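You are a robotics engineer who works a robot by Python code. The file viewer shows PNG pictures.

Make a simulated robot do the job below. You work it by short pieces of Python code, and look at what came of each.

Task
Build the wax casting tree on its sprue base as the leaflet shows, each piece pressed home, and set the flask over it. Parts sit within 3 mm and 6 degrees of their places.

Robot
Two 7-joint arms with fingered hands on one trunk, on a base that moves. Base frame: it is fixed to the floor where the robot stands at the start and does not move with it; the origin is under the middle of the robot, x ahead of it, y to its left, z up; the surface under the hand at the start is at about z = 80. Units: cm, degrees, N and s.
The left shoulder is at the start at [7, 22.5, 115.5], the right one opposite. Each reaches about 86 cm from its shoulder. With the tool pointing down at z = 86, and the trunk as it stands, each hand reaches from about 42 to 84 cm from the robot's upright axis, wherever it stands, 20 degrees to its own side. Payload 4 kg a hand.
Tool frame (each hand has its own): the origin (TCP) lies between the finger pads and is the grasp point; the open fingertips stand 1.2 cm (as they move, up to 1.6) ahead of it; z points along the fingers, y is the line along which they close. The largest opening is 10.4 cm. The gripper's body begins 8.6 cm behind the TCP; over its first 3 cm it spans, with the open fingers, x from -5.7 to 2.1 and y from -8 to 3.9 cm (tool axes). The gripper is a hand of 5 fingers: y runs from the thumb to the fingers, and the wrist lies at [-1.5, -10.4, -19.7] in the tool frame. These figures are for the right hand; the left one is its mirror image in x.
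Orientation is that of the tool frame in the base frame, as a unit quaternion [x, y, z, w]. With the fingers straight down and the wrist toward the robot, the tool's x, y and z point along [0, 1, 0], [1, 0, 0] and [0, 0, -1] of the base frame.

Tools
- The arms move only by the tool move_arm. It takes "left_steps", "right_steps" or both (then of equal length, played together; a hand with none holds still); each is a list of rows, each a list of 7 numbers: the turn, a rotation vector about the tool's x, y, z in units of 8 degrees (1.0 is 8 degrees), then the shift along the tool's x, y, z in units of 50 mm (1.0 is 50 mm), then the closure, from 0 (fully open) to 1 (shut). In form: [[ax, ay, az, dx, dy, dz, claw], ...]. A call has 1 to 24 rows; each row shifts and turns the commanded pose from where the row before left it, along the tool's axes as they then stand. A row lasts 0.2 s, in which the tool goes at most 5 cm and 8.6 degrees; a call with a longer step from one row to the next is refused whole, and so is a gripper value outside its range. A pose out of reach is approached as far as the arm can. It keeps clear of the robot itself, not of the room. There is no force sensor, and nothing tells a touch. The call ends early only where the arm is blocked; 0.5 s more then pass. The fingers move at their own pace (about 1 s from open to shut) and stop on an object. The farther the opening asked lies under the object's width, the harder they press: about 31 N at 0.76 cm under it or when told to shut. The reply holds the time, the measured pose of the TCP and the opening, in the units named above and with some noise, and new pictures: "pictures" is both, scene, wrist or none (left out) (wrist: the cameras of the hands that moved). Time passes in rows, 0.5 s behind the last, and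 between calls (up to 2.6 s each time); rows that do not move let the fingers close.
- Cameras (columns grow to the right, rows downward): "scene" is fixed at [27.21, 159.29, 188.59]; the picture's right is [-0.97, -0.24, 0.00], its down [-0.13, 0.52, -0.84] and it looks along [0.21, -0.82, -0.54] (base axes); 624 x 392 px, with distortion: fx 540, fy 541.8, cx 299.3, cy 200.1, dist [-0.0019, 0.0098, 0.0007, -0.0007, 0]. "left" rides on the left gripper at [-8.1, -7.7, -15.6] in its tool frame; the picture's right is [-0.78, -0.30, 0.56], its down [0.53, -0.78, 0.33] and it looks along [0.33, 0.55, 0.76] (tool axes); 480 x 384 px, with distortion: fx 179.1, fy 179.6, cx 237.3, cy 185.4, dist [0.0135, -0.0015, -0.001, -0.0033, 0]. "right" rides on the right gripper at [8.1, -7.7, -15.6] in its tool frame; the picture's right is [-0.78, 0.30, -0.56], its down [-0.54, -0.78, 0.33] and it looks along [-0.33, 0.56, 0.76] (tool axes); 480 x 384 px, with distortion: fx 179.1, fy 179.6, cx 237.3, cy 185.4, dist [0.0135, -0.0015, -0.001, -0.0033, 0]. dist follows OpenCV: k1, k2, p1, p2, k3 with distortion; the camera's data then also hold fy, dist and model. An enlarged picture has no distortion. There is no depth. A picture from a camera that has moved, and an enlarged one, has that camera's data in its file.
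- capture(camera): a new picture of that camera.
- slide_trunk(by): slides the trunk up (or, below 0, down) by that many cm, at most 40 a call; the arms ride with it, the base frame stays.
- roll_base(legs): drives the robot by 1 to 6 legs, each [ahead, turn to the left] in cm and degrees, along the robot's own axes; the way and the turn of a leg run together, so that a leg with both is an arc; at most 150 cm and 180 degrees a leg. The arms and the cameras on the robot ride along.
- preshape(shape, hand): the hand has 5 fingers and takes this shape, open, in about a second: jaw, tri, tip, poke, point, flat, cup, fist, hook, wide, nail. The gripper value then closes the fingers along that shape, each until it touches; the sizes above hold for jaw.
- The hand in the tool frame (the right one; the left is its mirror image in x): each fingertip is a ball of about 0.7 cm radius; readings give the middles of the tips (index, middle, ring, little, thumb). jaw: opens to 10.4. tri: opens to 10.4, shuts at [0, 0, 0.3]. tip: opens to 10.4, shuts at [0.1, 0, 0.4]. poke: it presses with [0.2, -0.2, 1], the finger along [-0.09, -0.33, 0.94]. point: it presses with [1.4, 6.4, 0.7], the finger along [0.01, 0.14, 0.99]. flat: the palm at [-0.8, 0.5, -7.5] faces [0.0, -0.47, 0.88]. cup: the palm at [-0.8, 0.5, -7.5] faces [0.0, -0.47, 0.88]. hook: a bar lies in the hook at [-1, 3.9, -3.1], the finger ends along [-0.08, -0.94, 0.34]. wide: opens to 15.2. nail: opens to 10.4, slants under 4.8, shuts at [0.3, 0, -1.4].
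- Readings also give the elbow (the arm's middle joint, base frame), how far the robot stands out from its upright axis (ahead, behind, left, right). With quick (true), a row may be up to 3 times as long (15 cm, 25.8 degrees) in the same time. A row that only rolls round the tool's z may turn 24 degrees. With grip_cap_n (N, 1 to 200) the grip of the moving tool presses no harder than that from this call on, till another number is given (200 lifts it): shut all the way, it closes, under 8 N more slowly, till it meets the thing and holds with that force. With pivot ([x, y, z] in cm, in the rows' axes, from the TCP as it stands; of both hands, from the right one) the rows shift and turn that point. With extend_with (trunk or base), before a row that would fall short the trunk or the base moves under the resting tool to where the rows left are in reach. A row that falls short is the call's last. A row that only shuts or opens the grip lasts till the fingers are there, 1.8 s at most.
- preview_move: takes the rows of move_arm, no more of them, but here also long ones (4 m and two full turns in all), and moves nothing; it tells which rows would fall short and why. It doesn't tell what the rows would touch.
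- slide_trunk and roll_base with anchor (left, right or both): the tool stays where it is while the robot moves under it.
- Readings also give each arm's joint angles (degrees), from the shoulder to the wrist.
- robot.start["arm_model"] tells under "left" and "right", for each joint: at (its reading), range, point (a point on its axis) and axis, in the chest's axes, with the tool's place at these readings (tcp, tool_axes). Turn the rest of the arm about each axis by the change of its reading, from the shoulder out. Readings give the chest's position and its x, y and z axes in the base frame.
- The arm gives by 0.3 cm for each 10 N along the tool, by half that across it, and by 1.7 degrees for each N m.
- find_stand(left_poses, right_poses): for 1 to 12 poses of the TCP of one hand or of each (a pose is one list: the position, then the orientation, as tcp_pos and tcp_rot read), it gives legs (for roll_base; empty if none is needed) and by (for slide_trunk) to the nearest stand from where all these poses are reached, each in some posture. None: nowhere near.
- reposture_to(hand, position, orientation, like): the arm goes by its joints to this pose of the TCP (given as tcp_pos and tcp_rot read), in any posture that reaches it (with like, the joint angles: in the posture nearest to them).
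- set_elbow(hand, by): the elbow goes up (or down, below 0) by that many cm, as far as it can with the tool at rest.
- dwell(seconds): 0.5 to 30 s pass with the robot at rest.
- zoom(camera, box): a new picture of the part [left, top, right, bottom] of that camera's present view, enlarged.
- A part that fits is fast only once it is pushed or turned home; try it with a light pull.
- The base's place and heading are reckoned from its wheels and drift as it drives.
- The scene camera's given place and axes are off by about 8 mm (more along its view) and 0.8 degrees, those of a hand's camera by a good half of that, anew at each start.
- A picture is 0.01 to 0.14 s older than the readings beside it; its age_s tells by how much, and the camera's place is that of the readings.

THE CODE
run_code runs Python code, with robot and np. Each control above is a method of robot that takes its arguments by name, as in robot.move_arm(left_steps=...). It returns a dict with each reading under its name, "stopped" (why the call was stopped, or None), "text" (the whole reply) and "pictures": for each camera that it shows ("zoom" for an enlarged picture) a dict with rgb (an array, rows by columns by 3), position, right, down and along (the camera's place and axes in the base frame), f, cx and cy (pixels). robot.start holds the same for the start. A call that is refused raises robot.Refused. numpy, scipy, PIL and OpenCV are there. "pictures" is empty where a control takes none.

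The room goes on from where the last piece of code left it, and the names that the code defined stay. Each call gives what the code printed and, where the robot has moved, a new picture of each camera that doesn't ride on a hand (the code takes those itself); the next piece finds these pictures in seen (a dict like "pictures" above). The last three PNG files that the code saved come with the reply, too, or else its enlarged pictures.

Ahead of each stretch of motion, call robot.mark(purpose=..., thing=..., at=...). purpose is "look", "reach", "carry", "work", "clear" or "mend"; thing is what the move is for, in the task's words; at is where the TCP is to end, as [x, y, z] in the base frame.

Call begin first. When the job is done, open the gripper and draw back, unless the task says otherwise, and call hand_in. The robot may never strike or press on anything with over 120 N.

Request:
begin()

```text
The code runs in /workdir/runs/start0.
time_s: 0.0
left_tcp_pos: [53.82, 30.24, 107.28]
left_tcp_rot: [0.708, 0.706, 0.0, 0.0]
left_finger_gap: 10.37
left_shape: jaw
left_fingertips: [[-0.66, 5.8, 0.32], [1.07, 5.89, 0.45], [2.77, 5.94, -0.03], [4.36, 5.77, -1.89], [0.04, -5.96, 0.14]]
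left_joint angles: [57.5, 47.5, -21.9, 111.8, 54.0, -107.3, 32.2]
left_elbow: [27.3, 46.48, 104.94]
right_tcp_pos: [60.82, -18.42, 113.95]
right_tcp_rot: [0.707, 0.707, 0.001, 0.0]
right_finger_gap: 10.36
right_shape: jaw
right_fingertips: [[0.77, 5.79, 0.33], [-1.15, 5.86, 0.32], [-2.8, 5.87, -0.02], [-4.33, 5.64, -1.83], [-0.03, -5.91, 0.17]]
right_joint angles: [89.3, 35.6, -55.5, 92.7, -119.8, 100.3, -134.9]
right_elbow: [34.65, -40.44, 116.39]
trunk travel left (down, up): [-65.0, 29.0]
robot x, y, heading: [0.01, 0.15, -0.2]
stands out: [68.4, 27.0, 54.4, 48.4]
chest position: [0.07, -0.08, 115.47]
chest axes: [[1.0, 0.0, -0.0002], [0.0, 1.0, -0.0001], [0.0002, 0.0001, 1.0]]
at 0 s; pictures: scene
```

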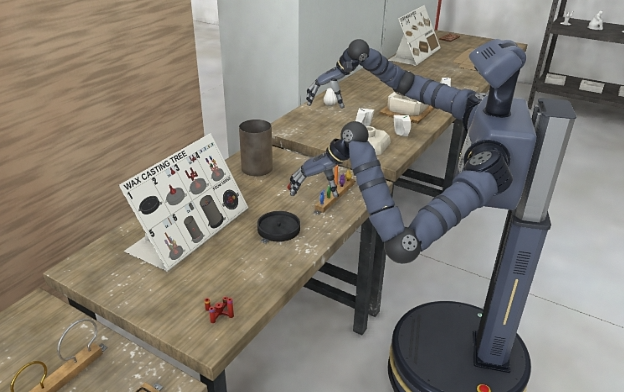

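```python
import os
from PIL import Image
print(robot.start.keys())
def sv(p,name):
    Image.fromarray(np.asarray(p['rgb']).astype(np.uint8)).save(name)
def z(cam,box,name):
    r=robot.zoom(camera=cam,box=box)
    p=r['pictures']['zoom']; sv(p,name); return p
p1=z('scene',[115,125,255,275],'a.png')
p2=z('scene',[240,150,370,250],'b.png')
p3=z('scene',[190,280,255,335],'c.png')
print({k:v for k,v in p1.items() if k!='rgb'}, p1['rgb'].shape)
```

```text
dict_keys(['stopped', 'text', 'time_s', 'left_tcp_pos', 'left_tcp_rot', 'left_finger_gap', 'left_shape', 'left_fingertips', 'left_joint angles', 'left_elbow', 'right_tcp_pos', 'right_tcp_rot', 'right_finger_gap', 'right_shape', 'right_fingertips', 'right_joint angles', 'right_elbow', 'trunk travel left (down, up)', 'robot x, y, heading', 'stands out', 'chest position', 'chest axes', 'pictures', 'arm_model'])
{'position': array([ 27.21, 159.29, 188.59]), 'right': array([-0.9698, -0.2438,  0.    ]), 'down': array([-0.1305,  0.5192, -0.8446]), 'along': array([ 0.206 , -0.8191, -0.5354]), 'f': 1402.6, 'cx': 608.7, 'cy': 194.4, 'age_s': 0.087} (388, 624, 3)
at 0 s; pictures: a.png, b.png, c.png
```

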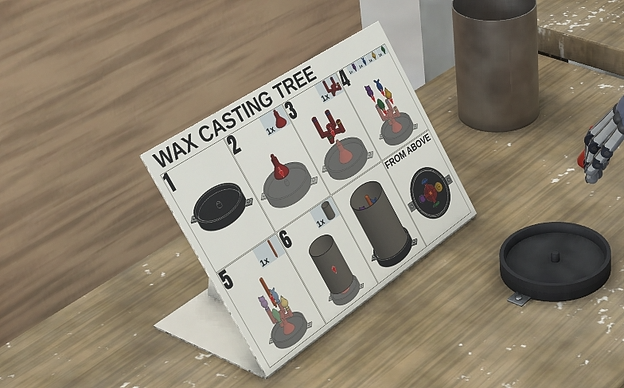

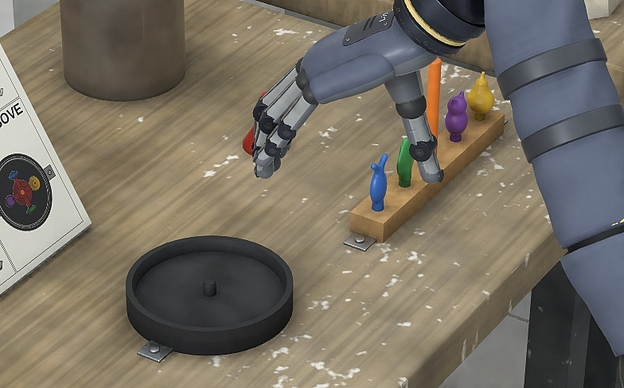

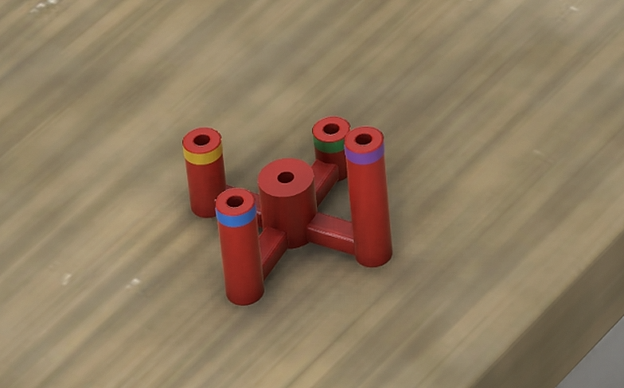

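```python
p1=z('scene',[160,135,225,200],'a.png')
p2=z('scene',[195,175,255,235],'b.png')
p3=z('scene',[140,200,215,265],'c.png')
```

```text
at 0 s; pictures: a.png, b.png, c.png
```

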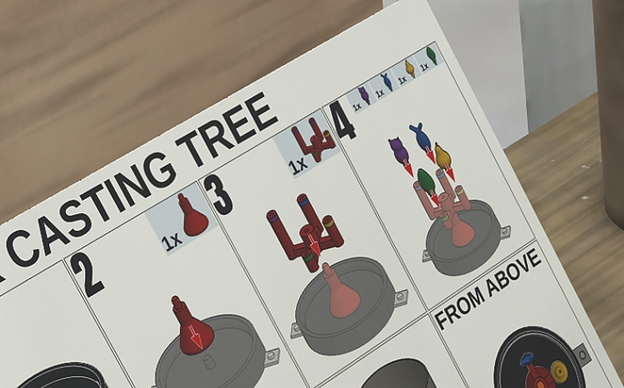

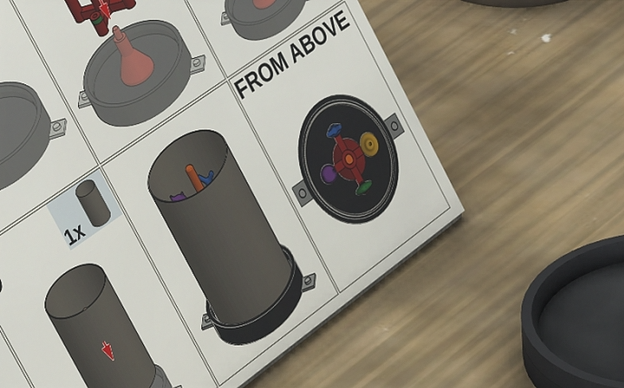

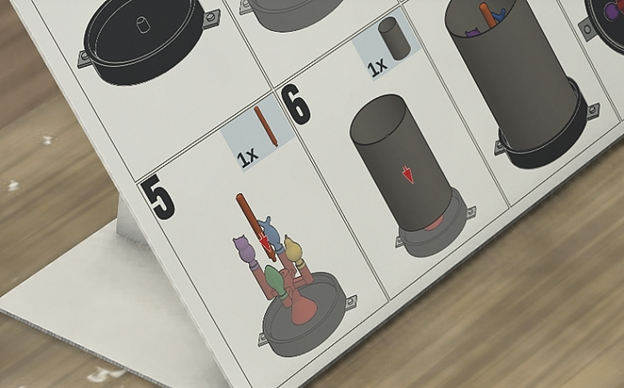

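```python
L0=robot.capture(camera='left')['pictures']['left']; R0=robot.capture(camera='right')['pictures']['right']
S0=robot.capture(camera='scene')['pictures']['scene']
def up(p,name,s=2):
    im=Image.fromarray(np.asarray(p['rgb']).astype(np.uint8)); im.resize((im.width*s,im.height*s),Image.LANCZOS).save(name)
up(L0,'a.png');up(R0,'b.png');up(S0,'c.png')
print({k:v for k,v in L0.items() if k!='rgb'});print({k:v for k,v in R0.items() if k!='rgb'});print({k:v for k,v in S0.items() if k!='rgb'})
print(robot.start['arm_model'])
```

```text
{'position': array([ 46.  ,  22.19, 122.94]), 'right': array([-0.2962, -0.7763, -0.5564]), 'down': array([-0.7771,  0.5346, -0.3321]), 'along': array([ 0.5553,  0.3341, -0.7617]), 'f': 179.1, 'cx': 237.3, 'cy': 185.4, 'fy': 179.6, 'dist': array([ 0.0135, -0.0015, -0.001 , -0.0033,  0.    ]), 'model': 'radial', 'age_s': 0.044}
{'position': array([ 52.99, -10.22, 129.56]), 'right': array([ 0.2963, -0.7761,  0.5568]), 'down': array([-0.7776, -0.5344, -0.331 ]), 'along': array([ 0.5545, -0.3349, -0.7619]), 'f': 179.1, 'cx': 237.3, 'cy': 185.4, 'fy': 179.6, 'dist': array([ 0.0135, -0.0015, -0.001 , -0.0033,  0.    ]), 'model': 'radial', 'age_s': 0.023}
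{'position': array([ 27.21, 159.29, 188.59]), 'right': array([-0.9698, -0.2438,  0.    ]), 'down': array([-0.1305,  0.5192, -0.8446]), 'along': array([ 0.206 , -0.8191, -0.5354]), 'f': 540.0, 'cx': 299.3, 'cy': 200.1, 'fy': 541.8, 'dist': array([-0.0019,  0.0098,  0.0007, -0.0007,  0.    ]), 'model': 'radial', 'age_s': 0.087}
{'left': {'at': [57.5, 47.55, -21.9, 111.83, 53.96, -107.34, 32.21], 'range': [[-66.0, 170.0], [-23.0, 147.0], [-147.0, 147.0], [2.0, 144.0], [-164.0, 164.0], [-115.0, 115.0], [-172.0, 172.0]], 'point': [[6.98, 15.49, 0.01], [6.98, 22.49, 0.01], [12.61, 29.8, -3.58], [27.23, 46.34, -10.68], [33.45, 42.48, -3.7], [43.29, 31.77, 11.56], [46.59, 31.77, 7.17]], 'axis': [[0.0, -1.0, -0.0001], [0.5371, 0.0, 0.8435], [-0.5694, -0.7378, 0.3625], [0.3771, -0.6262, -0.6824], [-0.4664, 0.5081, -0.7241], [-0.4252, -0.8466, -0.3202], [-0.6015, -0.0001, 0.7989]], 'slides': [False, False, False, False, False, False, False], 'tcp': [53.72, 30.27, -8.17], 'tool_axes': [[-0.0008, 1.0, -0.0005], [1.0, 0.0008, -0.0005], [-0.0005, -0.0005, -1.0]]}, 'right': {'at': [89.28, 35.6, -55.49, 92.74, -119.8, 100.26, -134.9], 'range': [[-66.0, 170.0], [-23.0, 147.0], [-147.0, 147.0], [2.0, 144.0], [-164.0, 164.0], [-115.0, 115.0], [-172.0, 172.0]], 'point': [[6.98, -15.51, 0.01], [6.98, -22.51, 0.01], [15.03, -28.27, -0.09], [34.78, -40.38, 0.79], [40.89, -34.56, 6.39], [50.32, -19.87, 18.2], [53.63, -19.87, 13.81]], 'axis': [[0.0, -1.0, -0.0001], [-0.0124, 0.0001, -0.9999], [0.813, -0.5822, -0.0101], [-0.3196, -0.4607, 0.828], [0.4473, 0.697, 0.5604], [-0.5661, 0.7057, -0.426], [0.6017, 0.0005, -0.7987]], 'slides': [False, False, False, False, False, False, False], 'tcp': [60.76, -18.36, -1.53], 'tool_axes': [[-0.0005, 1.0, 0.0003], [1.0, 0.0005, -0.0001], [-0.0001, 0.0003, -1.0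]]}}
at 0 s; pictures: a.png, b.png, c.png
```

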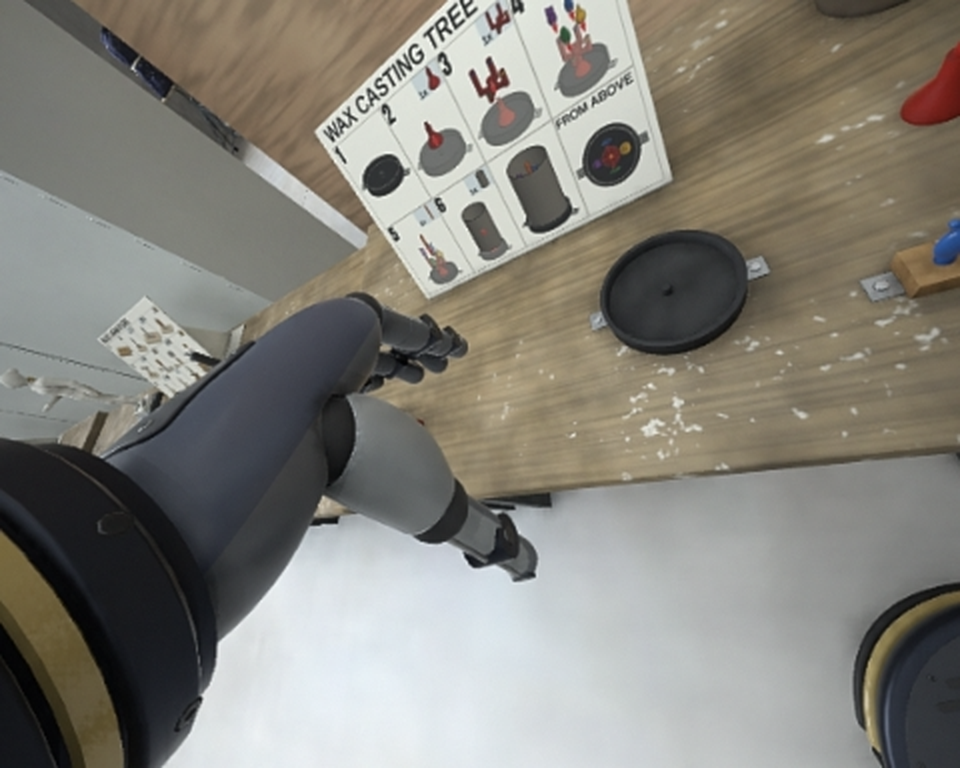

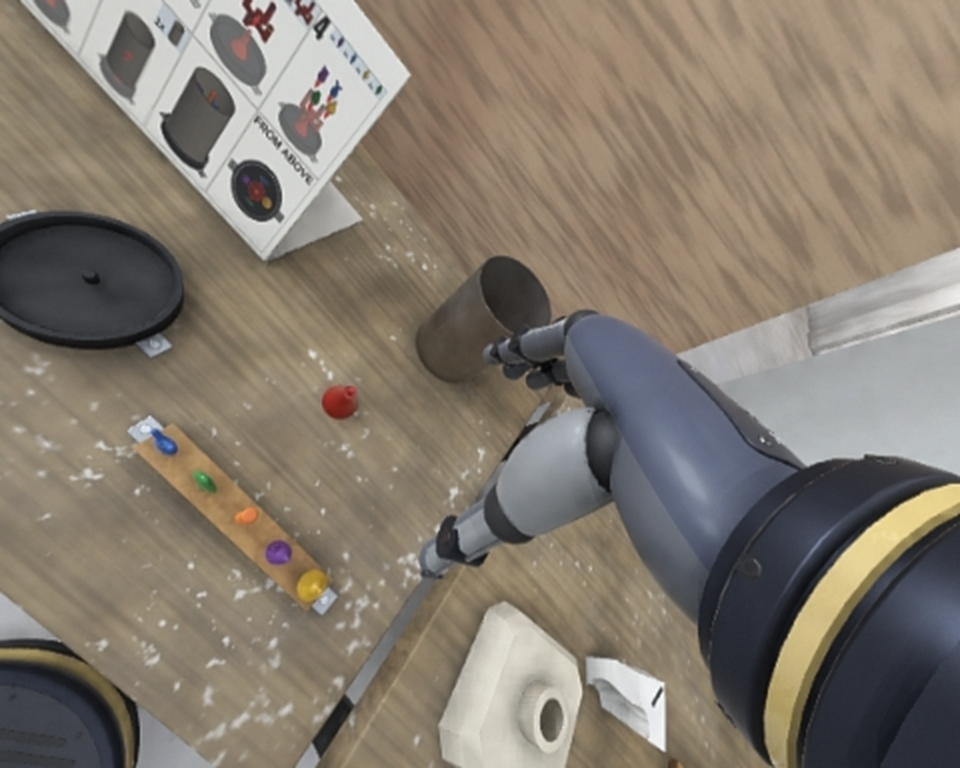

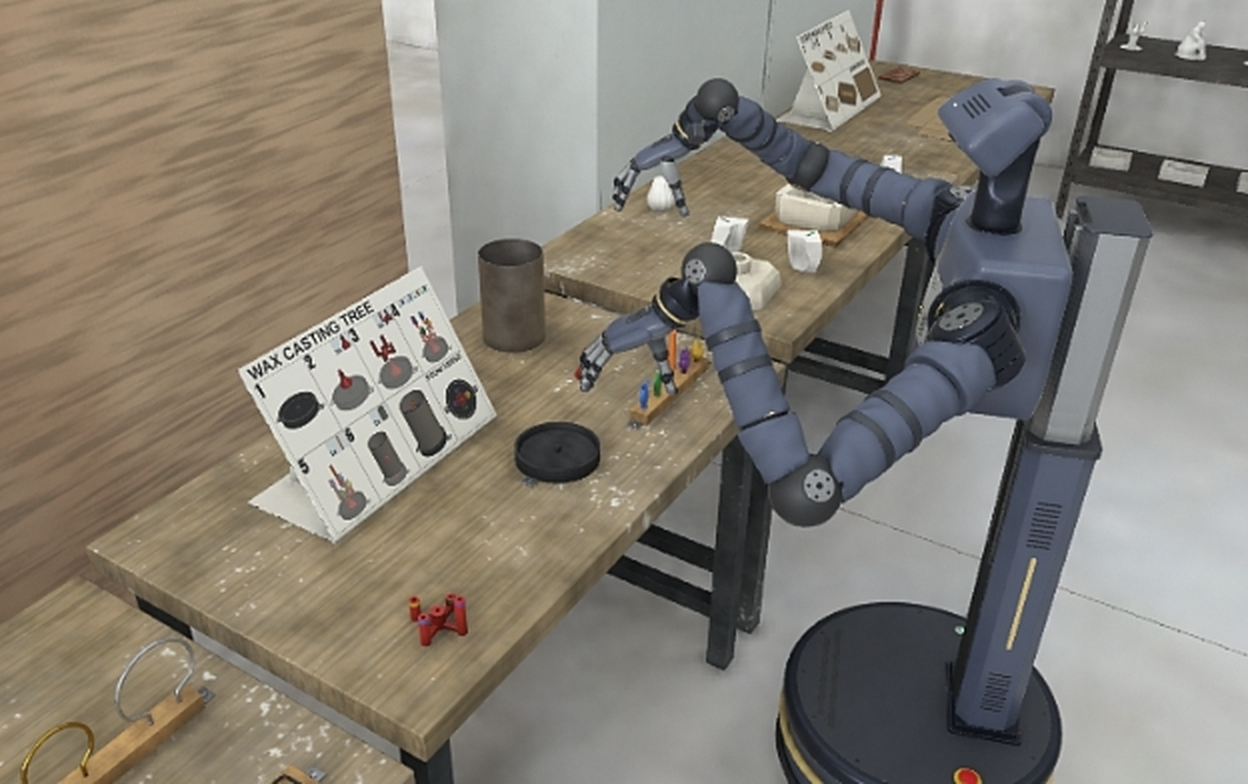

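```python
p1=z('left',[270,45,340,105],'a.png')
p2=z('left',[220,0,320,80],'b.png')
p3=z('left',[170,20,290,150],'c.png')
print(p1['rgb'].shape)
```

```text
(384, 480, 3)
at 0 s; pictures: a.png, b.png, c.png
```

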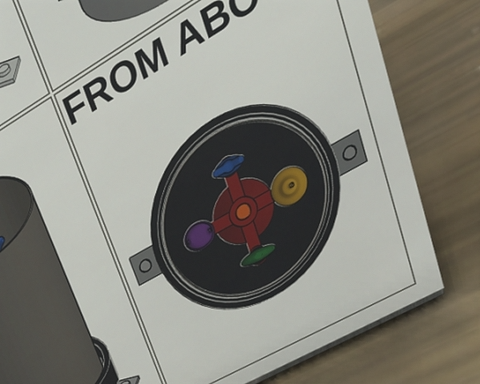

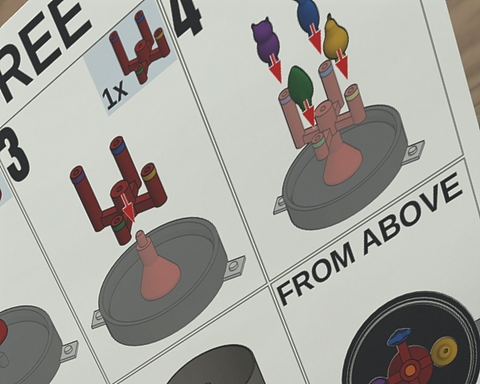

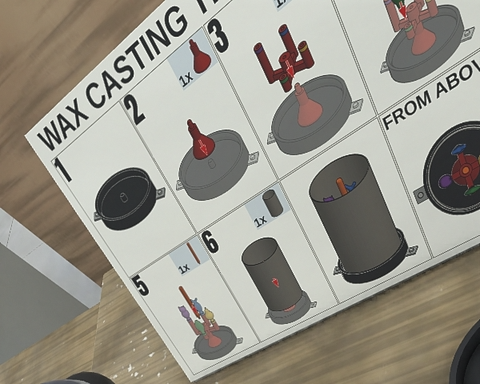

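```python
p1=z('right',[55,195,185,315],'a.png')
p2=z('right',[135,170,205,230],'b.png')
p3=z('right',[0,90,110,190],'c.png')
```

```text
at 0 s; pictures: a.png, b.png, c.png
```

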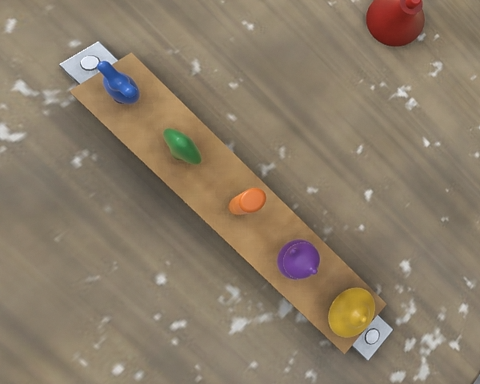

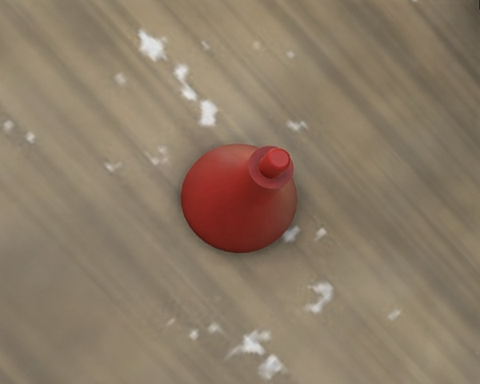

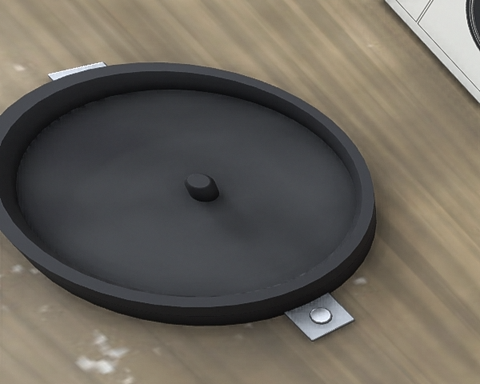

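```python
import cv2, pickle, time
from scipy.spatial.transform import Rotation as Rot
from scipy.optimize import least_squares
np.set_printoptions(precision=3,suppress=True,linewidth=160)
PICS={}
def zz(cam,cx,cy,key,mag=6,save=None,scale=2,grid=False):
    W,H=(624,392) if cam=='scene' else (480,384)
    w,h=W/mag,H/mag
    l=min(max(cx-w/2,0),W-w); t=min(max(cy-h/2,0),H-h)
    r=robot.zoom(camera=cam,box=[l,t,l+w,t+h])
    p=dict(r['pictures']['zoom']); p['cam']=cam
    p['read']={k:v for k,v in r.items() if k not in('pictures','text')}
    PICS[key]=p
    if save: show(p,save,scale,grid)
    return p
def show(p,name,scale=2,grid=False,pts=None,crop=None):
    im=np.asarray(p['rgb']).astype(np.uint8)
    x0=y0=0
    if crop is not None:
        x0,y0,x1,y1=[int(v) for v in crop]; x0=max(x0,0);y0=max(y0,0); im=im[y0:y1,x0:x1]
    im=cv2.resize(im,None,fx=scale,fy=scale,interpolation=cv2.INTER_CUBIC)
    if pts is not None:
        for q in pts:
            c=(int(round(((q[0]-x0+0.5)*scale-0.5)*16)),int(round(((q[1]-y0+0.5)*scale-0.5)*16)))
            if abs(c[0])<1e6 and abs(c[1])<1e6: cv2.circle(im,c,16,(0,255,255),-1,cv2.LINE_AA,4)
    Image.fromarray(im).save(name)
def ray(p,u,v):
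    if 'dist' in p and p.get('dist') is not None and np.any(p['dist']):
        K=np.array([[p['f'],0,p['cx']],[0,p.get('fy',p['f']),p['cy']],[0,0,1]])
        x,y=cv2.undistortPoints(np.array([[[u,v]]],float),K,np.array(p['dist'],float))[0,0]
    else:
        x,y=(u-p['cx'])/p['f'],(v-p['cy'])/p.get('fy',p['f'])
    d=p['along']+x*p['right']+y*p['down']
    return np.array(p['position'],float),d/np.linalg.norm(d)
def onz(p,u,v,z):
    o,d=ray(p,u,v); return o+d*(z-o[2])/d[2]
def proj(p,X):
    X=np.atleast_2d(X)-p['position']
    x=X@p['right']/(X@p['along']); y=X@p['down']/(X@p['along'])
    if 'dist' in p and p.get('dist') is not None:
        k1,k2,p1,p2,k3=p['dist']; r2=x*x+y*y; s=1+k1*r2+k2*r2**2+k3*r2**3
        x,y=x*s+2*p1*x*y+p2*(r2+2*x*x), y*s+p1*(r2+2*y*y)+2*p2*x*y
    return np.stack([x*p['f']+p['cx'],y*p.get('fy',p['f'])+p['cy']],1)
def tri(obs):
    A=np.zeros((3,3));b=np.zeros(3);rs=[]
    for p,u,v in obs:
        o,d=ray(p,u,v);M=np.eye(3)-np.outer(d,d);A+=M;b+=M@o;rs.append((o,M))
    X=np.linalg.solve(A,b)
    return X,[round(float(np.linalg.norm(M@(X-o))),3) for o,M in rs]
p=zz('scene',332,188,'s_rack',save='a.png')
print(p['read'].keys(),p['f'],p['cx'],p['cy'],p['rgb'].shape)
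p=zz('scene',280,222,'s_base',save='b.png')
p=zz('scene',219,310,'s_cross',save='c.png')
```

```text
dict_keys(['stopped', '5.96 times; it has an f, cx and cy of its own']) 3218.1 116.7 266.0 (388, 624, 3)
at 0 s; pictures: a.png, b.png, c.png
```

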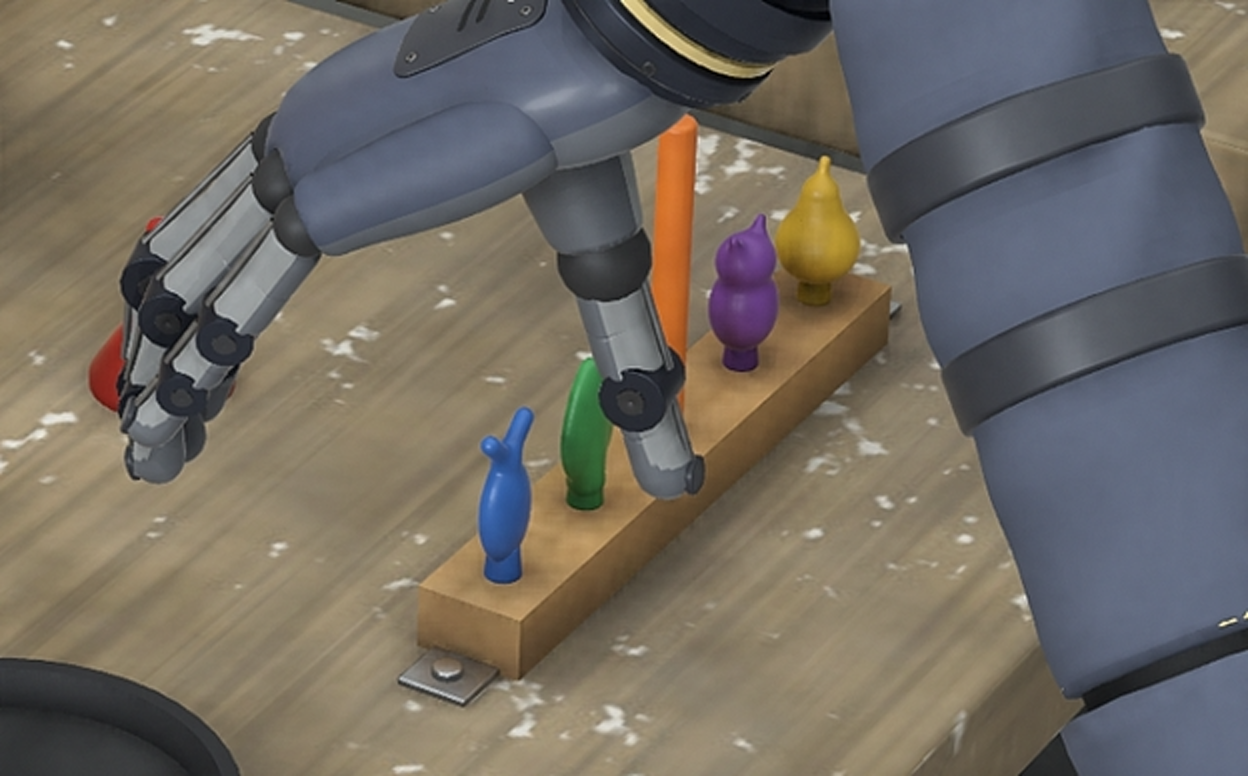

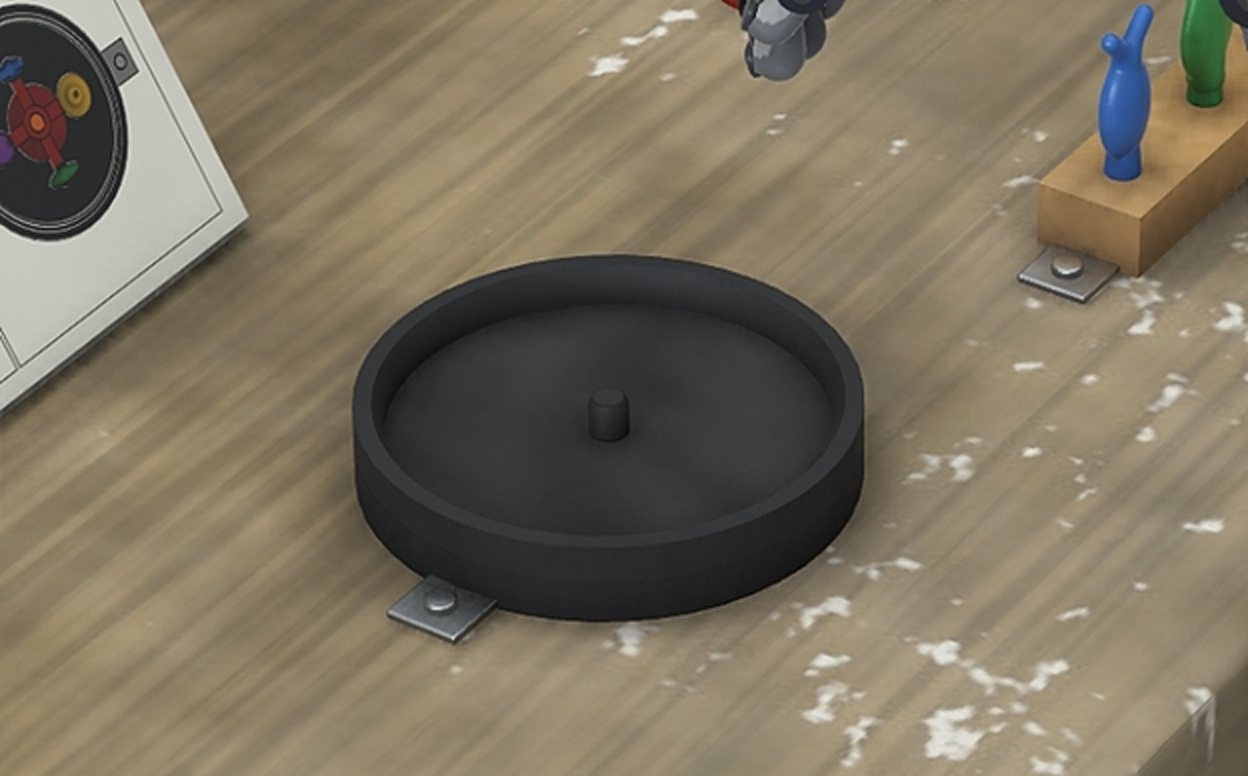

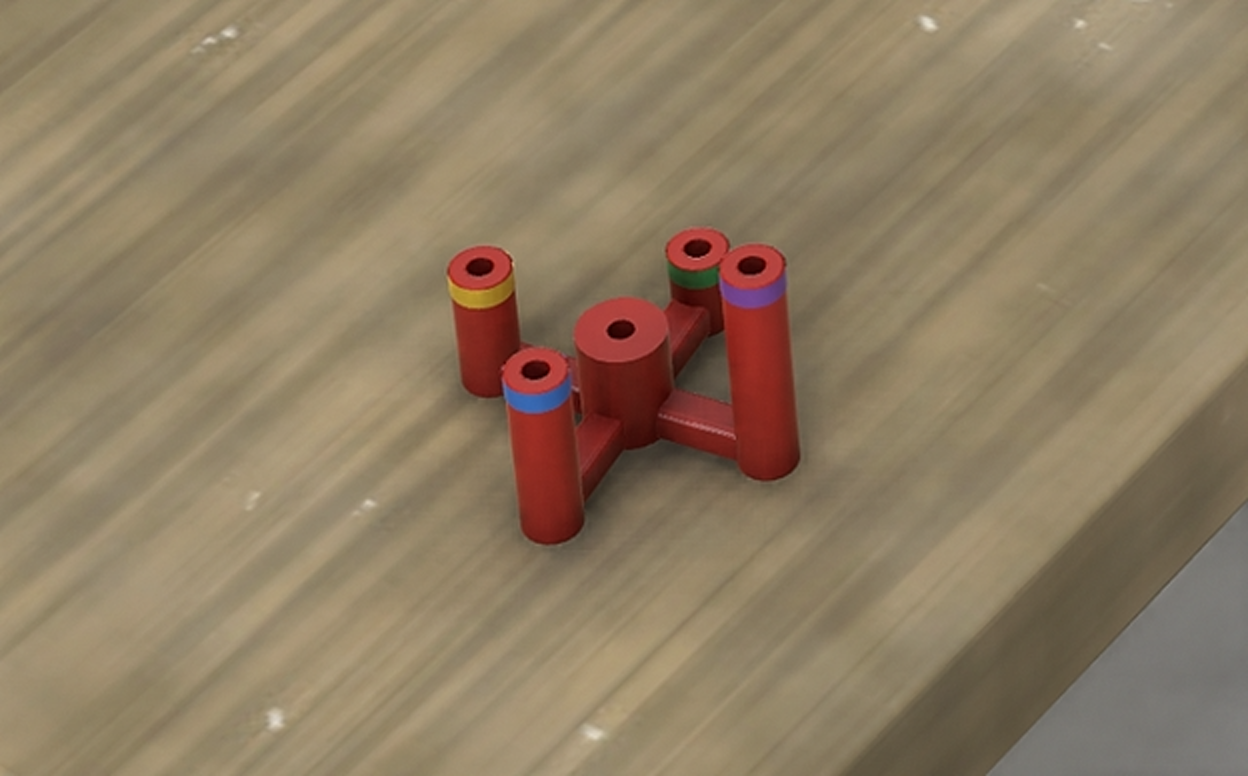

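```python
r=robot.capture(camera='right'); print(r['text']); print(r.keys())
p=zz('right',48,145,'r_base',save='a.png')
p=zz('right',98,232,'r_rack1',save='b.png')
p=zz('right',140,280,'r_rack2',save='c.png')
```

```text
taken
dict_keys(['stopped', 'text', 'taken', 'pictures'])
at 0 s; pictures: a.png, b.png, c.png
```

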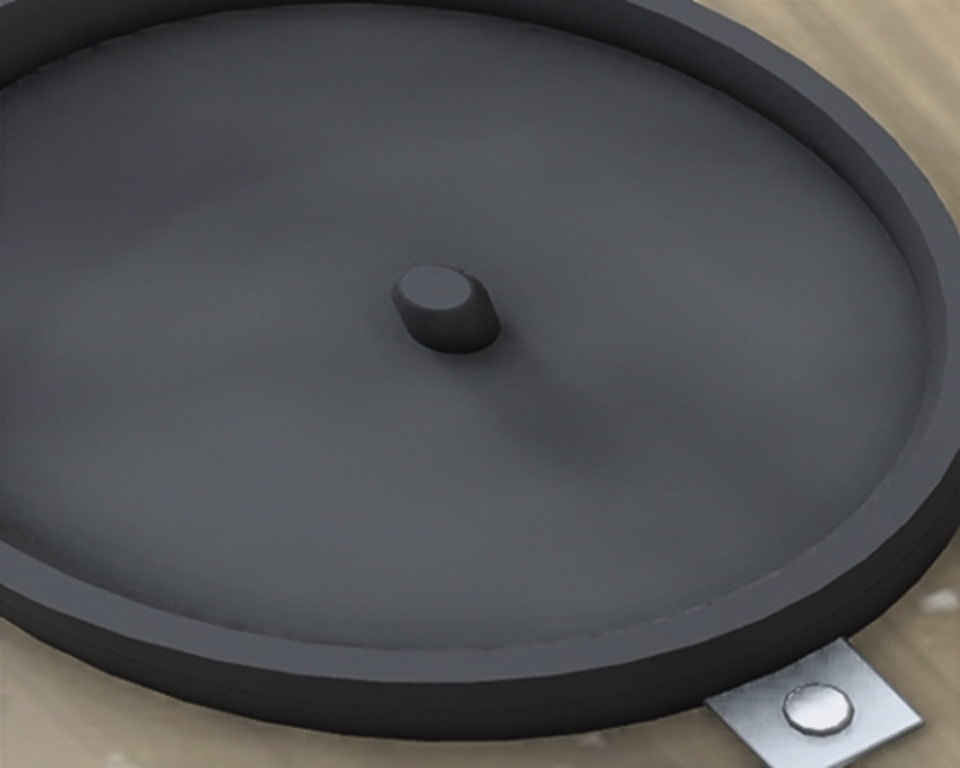

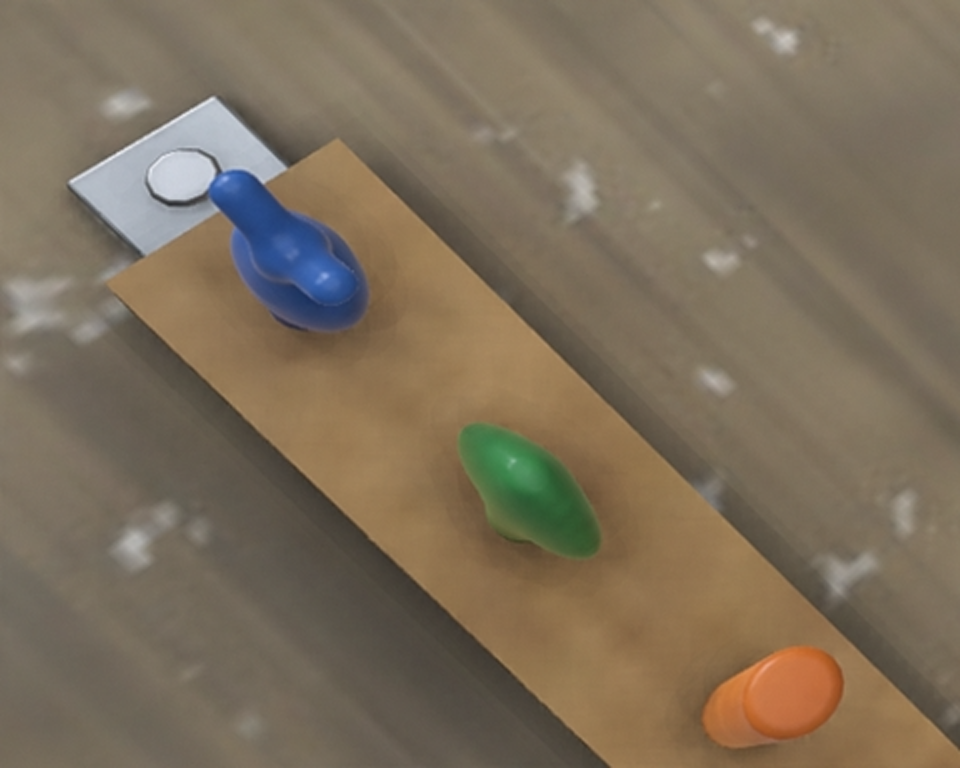

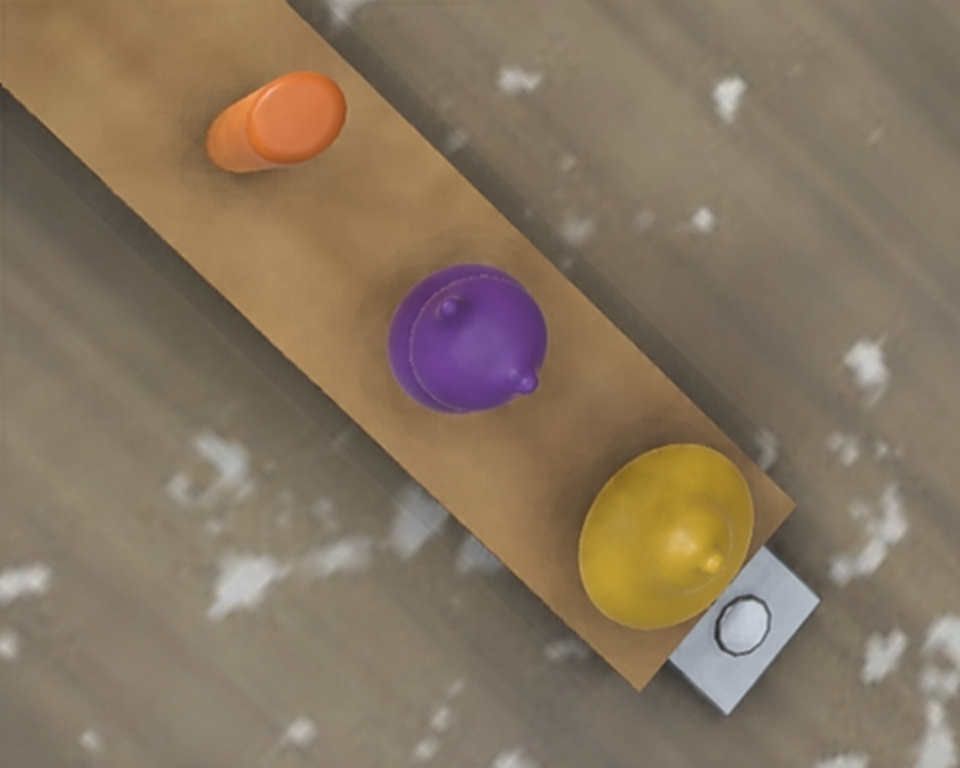

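```python
p=zz('left',340,146,'l_base',mag=5,save='a.png')
p=zz('left',440,135,'l_rack',save='b.png')
p=zz('left',440,40,'l_cone',save='c.png')
```

```text
at 0 s; pictures: a.png, b.png, c.png
```

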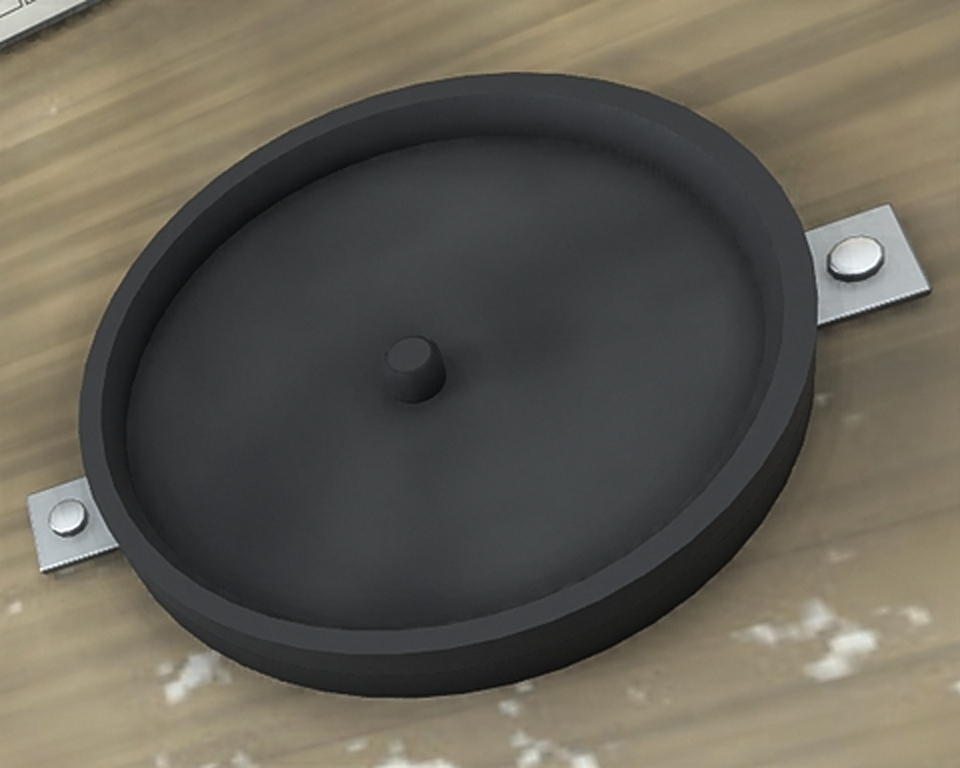

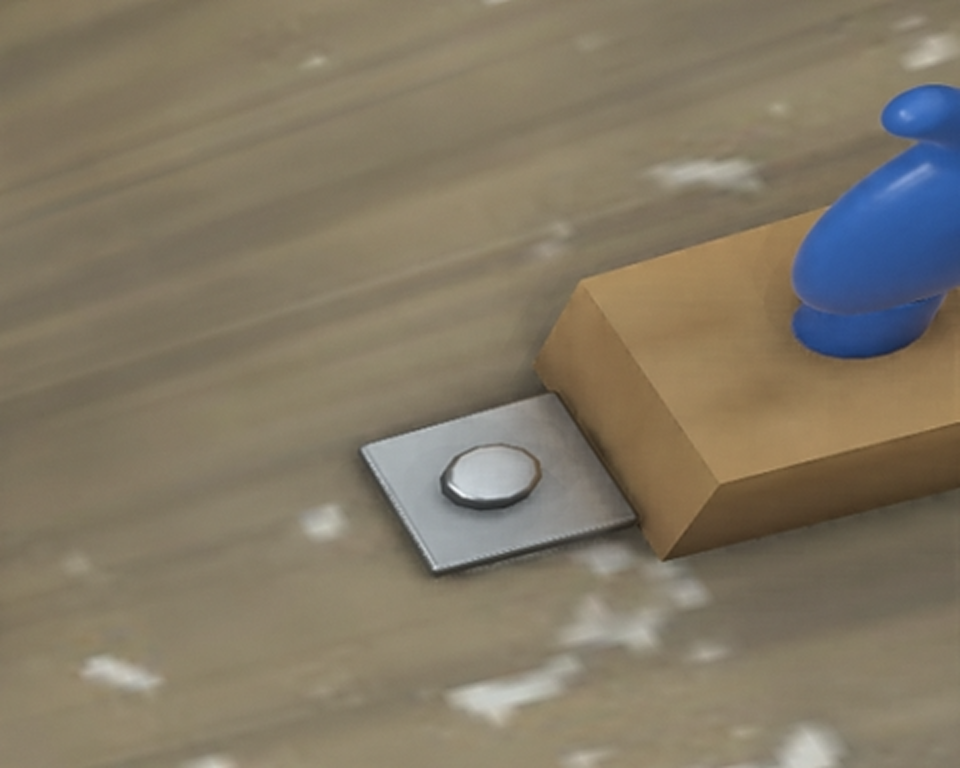

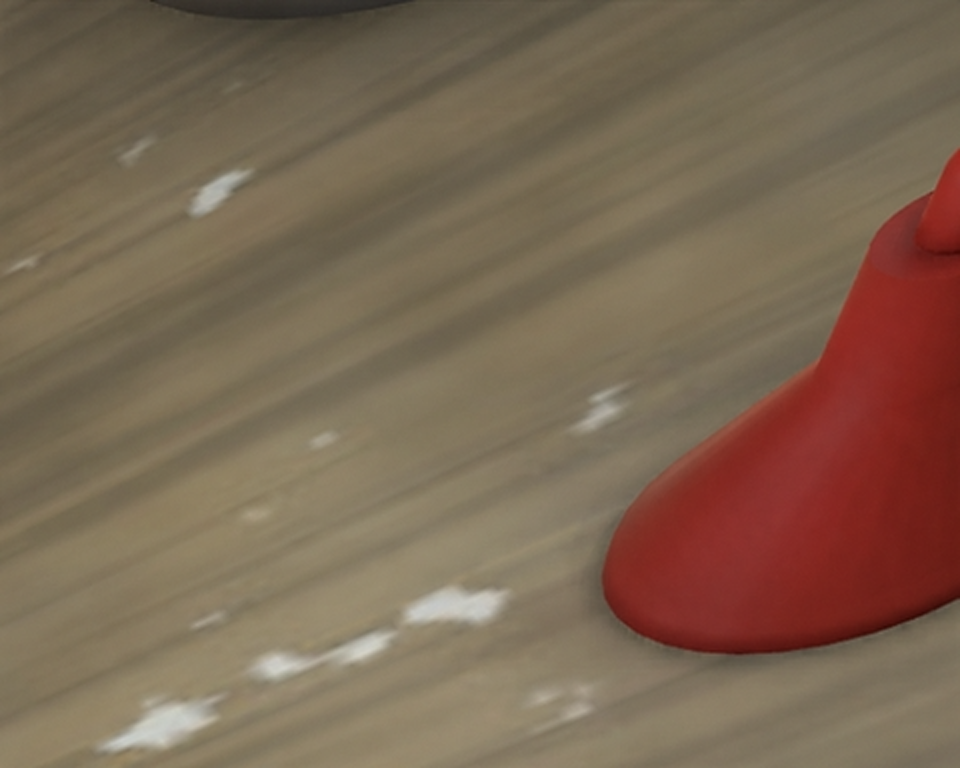

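```python
p=zz('right',170,200,'r_cone',save='a.png')
p=zz('right',242,160,'r_flask',mag=5,save='b.png')
p=zz('scene',260,148,'s_flask',mag=5,save='c.png')
```

```text
at 0 s; pictures: a.png, b.png, c.png
```

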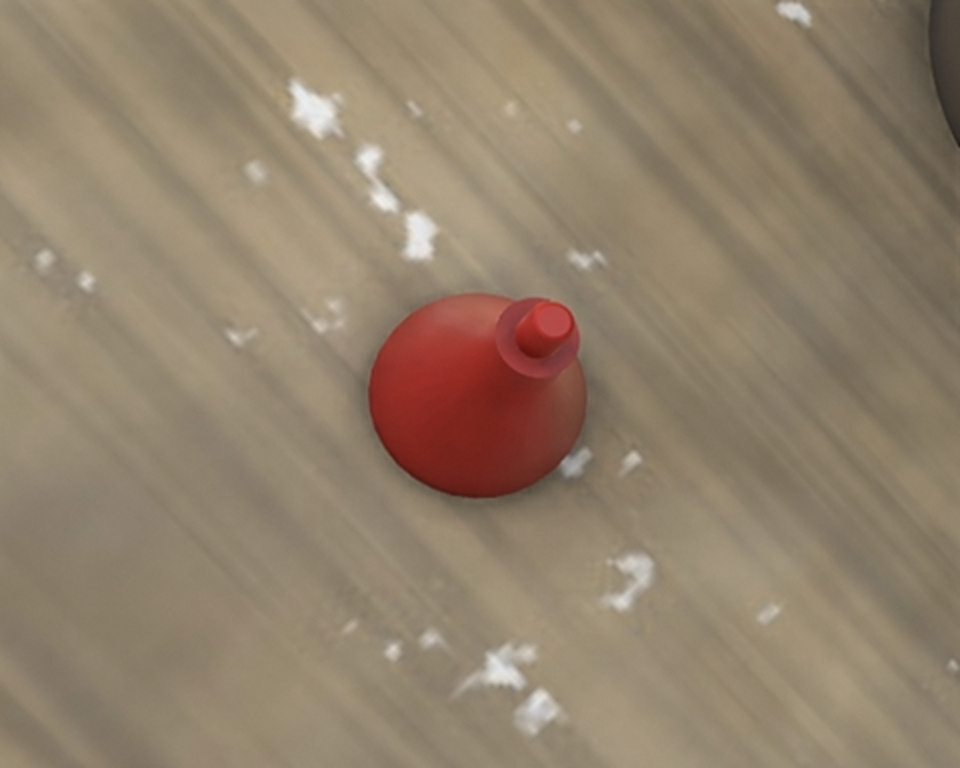

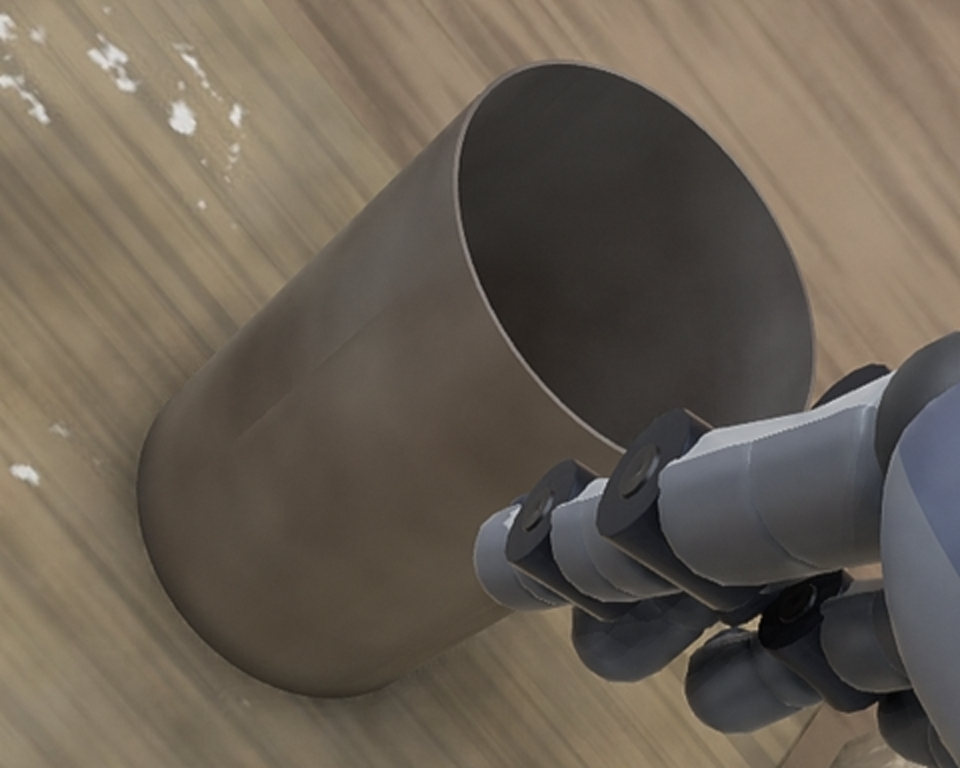

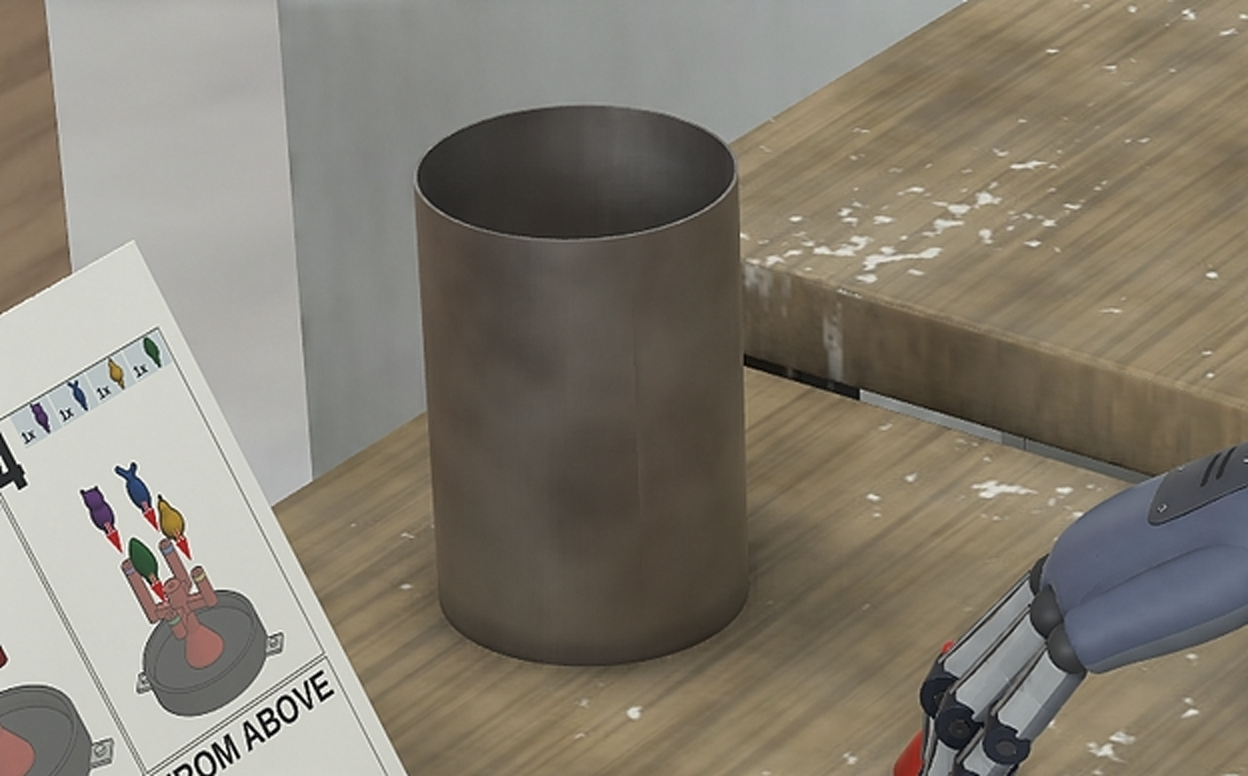

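```python
OBS={}
def ob(name,key,u,v,s=2):
    OBS.setdefault(name,[]); OBS[name]=[o for o in OBS[name] if o[0]!=key]+[(key,(u+0.5)/s-0.5,(v+0.5)/s-0.5)]
for n,l in {
'peg':[('s_base',608,397),('r_base',435,287),('l_base',408,354)],
'bscrewR':[('r_base',818,707),('l_base',855,256)],
'bscrewL':[('s_base',440,599),('l_base',67,516)],
'rscrewL':[('s_base',1067,263),('s_rack',447,666),('r_rack1',182,176),('l_rack',492,473)],
'rNL':[('s_rack',521,620),('r_rack1',108,286),('l_rack',720,485)],
'rFL':[('s_rack',419,586),('r_rack1',338,139),('l_rack',583,279)],
'rNR':[('s_rack',890,288),('r_rack2',640,690)],
'peartip':[('s_rack',825,160),('r_rack2',711,563)],
'rodtop':[('s_rack',678,122),('r_rack1',793,692),('r_rack2',296,117)],
'conetop0':[('s_rack',157,221),('r_cone',550,320)],
'rtabN':[('s_rack',465,703),('r_rack1',68,185),('l_rack',435,571)],
'rtabF':[('s_rack',399,680),('r_rack1',215,97),('l_rack',361,447)],
'btabRN':[('l_base',930,290)],
'btabRF':[('l_base',890,205),('r_base',923,719)],
'btabLN':[('s_base',454,639),('l_base',40,570)],
'btabLF':[('s_base',388,612),('l_base',28,495)],
}.items():
    for k,u,v in l: ob(n,k,u,v)
for n,l in OBS.items():
    if len(l)>1: print(n,*tri([(PICS[k],u,v) for k,u,v in l]))
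for k in ['r_base','r_rack1','r_rack2','r_cone','l_base','l_rack']: print(k,{a:b for a,b in PICS[k].items() if a not in('rgb','read')})
```

```text
peg [70.432 13.379 82.376] [0.958, 0.619, 0.444]
bscrewR [67.375  5.394 79.809] [0.129, 0.129]
bscrewL [73.219 21.66  80.781] [0.69, 0.69]
rscrewL [59.794  0.311 80.695] [0.773, 0.784, 0.813, 0.79]
rNL [57.446 -0.318 82.217] [1.03, 0.548, 0.548]
rFL [60.871 -1.461 82.177] [1.015, 0.567, 0.479]
rNR [ 50.04  -22.562  82.808] [0.776, 0.776]
peartip [ 52.249 -21.371  87.885] [0.762, 0.762]
rodtop [ 55.248 -12.079  93.675] [1.016, 0.51, 0.506]
conetop0 [ 72.635 -14.662  85.981] [0.941, 0.941]
rtabN [58.75   1.563 80.214] [1.004, 0.543, 0.524]
rtabF [60.951  0.826 80.186] [1.017, 0.56, 0.503]
btabRF [68.146  4.118 79.538] [0.109, 0.109]
btabLN [72.419 22.979 80.52 ] [0.671, 0.671]
btabLF [74.631 22.159 80.442] [0.661, 0.661]
r_base {'position': array([ 52.99, -10.22, 129.56]), 'right': array([ 0.296, -0.776,  0.557]), 'down': array([-0.778, -0.534, -0.331]), 'along': array([ 0.554, -0.335, -0.762]), 'f': 1092.2, 'cx': 1365.3, 'cy': 432.2, 'age_s': 0.023, 'cam': 'right'}
r_rack1 {'position': array([ 52.99, -10.22, 129.56]), 'right': array([ 0.296, -0.776,  0.557]), 'down': array([-0.778, -0.534, -0.331]), 'along': array([ 0.554, -0.335, -0.762]), 'f': 1086.5, 'cx': 1070.0, 'cy': -87.7, 'age_s': 0.023, 'cam': 'right'}
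r_rack2 {'position': array([ 52.99, -10.22, 129.56]), 'right': array([ 0.296, -0.776,  0.557]), 'down': array([-0.778, -0.534, -0.331]), 'along': array([ 0.554, -0.335, -0.762]), 'f': 1080.8, 'cx': 818.1, 'cy': -372.7, 'age_s': 0.023, 'cam': 'right'}
r_cone {'position': array([ 52.99, -10.22, 129.56]), 'right': array([ 0.296, -0.776,  0.557]), 'down': array([-0.778, -0.534, -0.331]), 'along': array([ 0.554, -0.335, -0.762]), 'f': 1079.4, 'cx': 642.1, 'cy': 104.4, 'age_s': 0.023, 'cam': 'right'}
l_base {'position': array([ 46.  ,  22.19, 122.94]), 'right': array([-0.296, -0.776, -0.556]), 'down': array([-0.777,  0.535, -0.332]), 'along': array([ 0.555,  0.334, -0.762]), 'f': 896.4, 'cx': -273.9, 'cy': 387.7, 'age_s': 0.044, 'cam': 'left'}
l_rack {'position': array([ 46.  ,  22.19, 122.94]), 'right': array([-0.296, -0.776, -0.556]), 'down': array([-0.777,  0.535, -0.332]), 'along': array([ 0.555,  0.334, -0.762]), 'f': 1082.2, 'cx': -978.4, 'cy': 491.6, 'age_s': 0.044, 'cam': 'left'}
at 0 s; pictures: none, as the robot has not moved
```

```python
p=zz('left',306,78,'l_leaf_top',save='a.png',scale=3)
p=zz('right',128,94,'r_leaf_top',save='b.png',scale=3)
p=zz('right',158,55,'r_leaf_4',save='c.png',scale=3)
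```

```text
at 0 s; pictures: a.png, b.png, c.png
```

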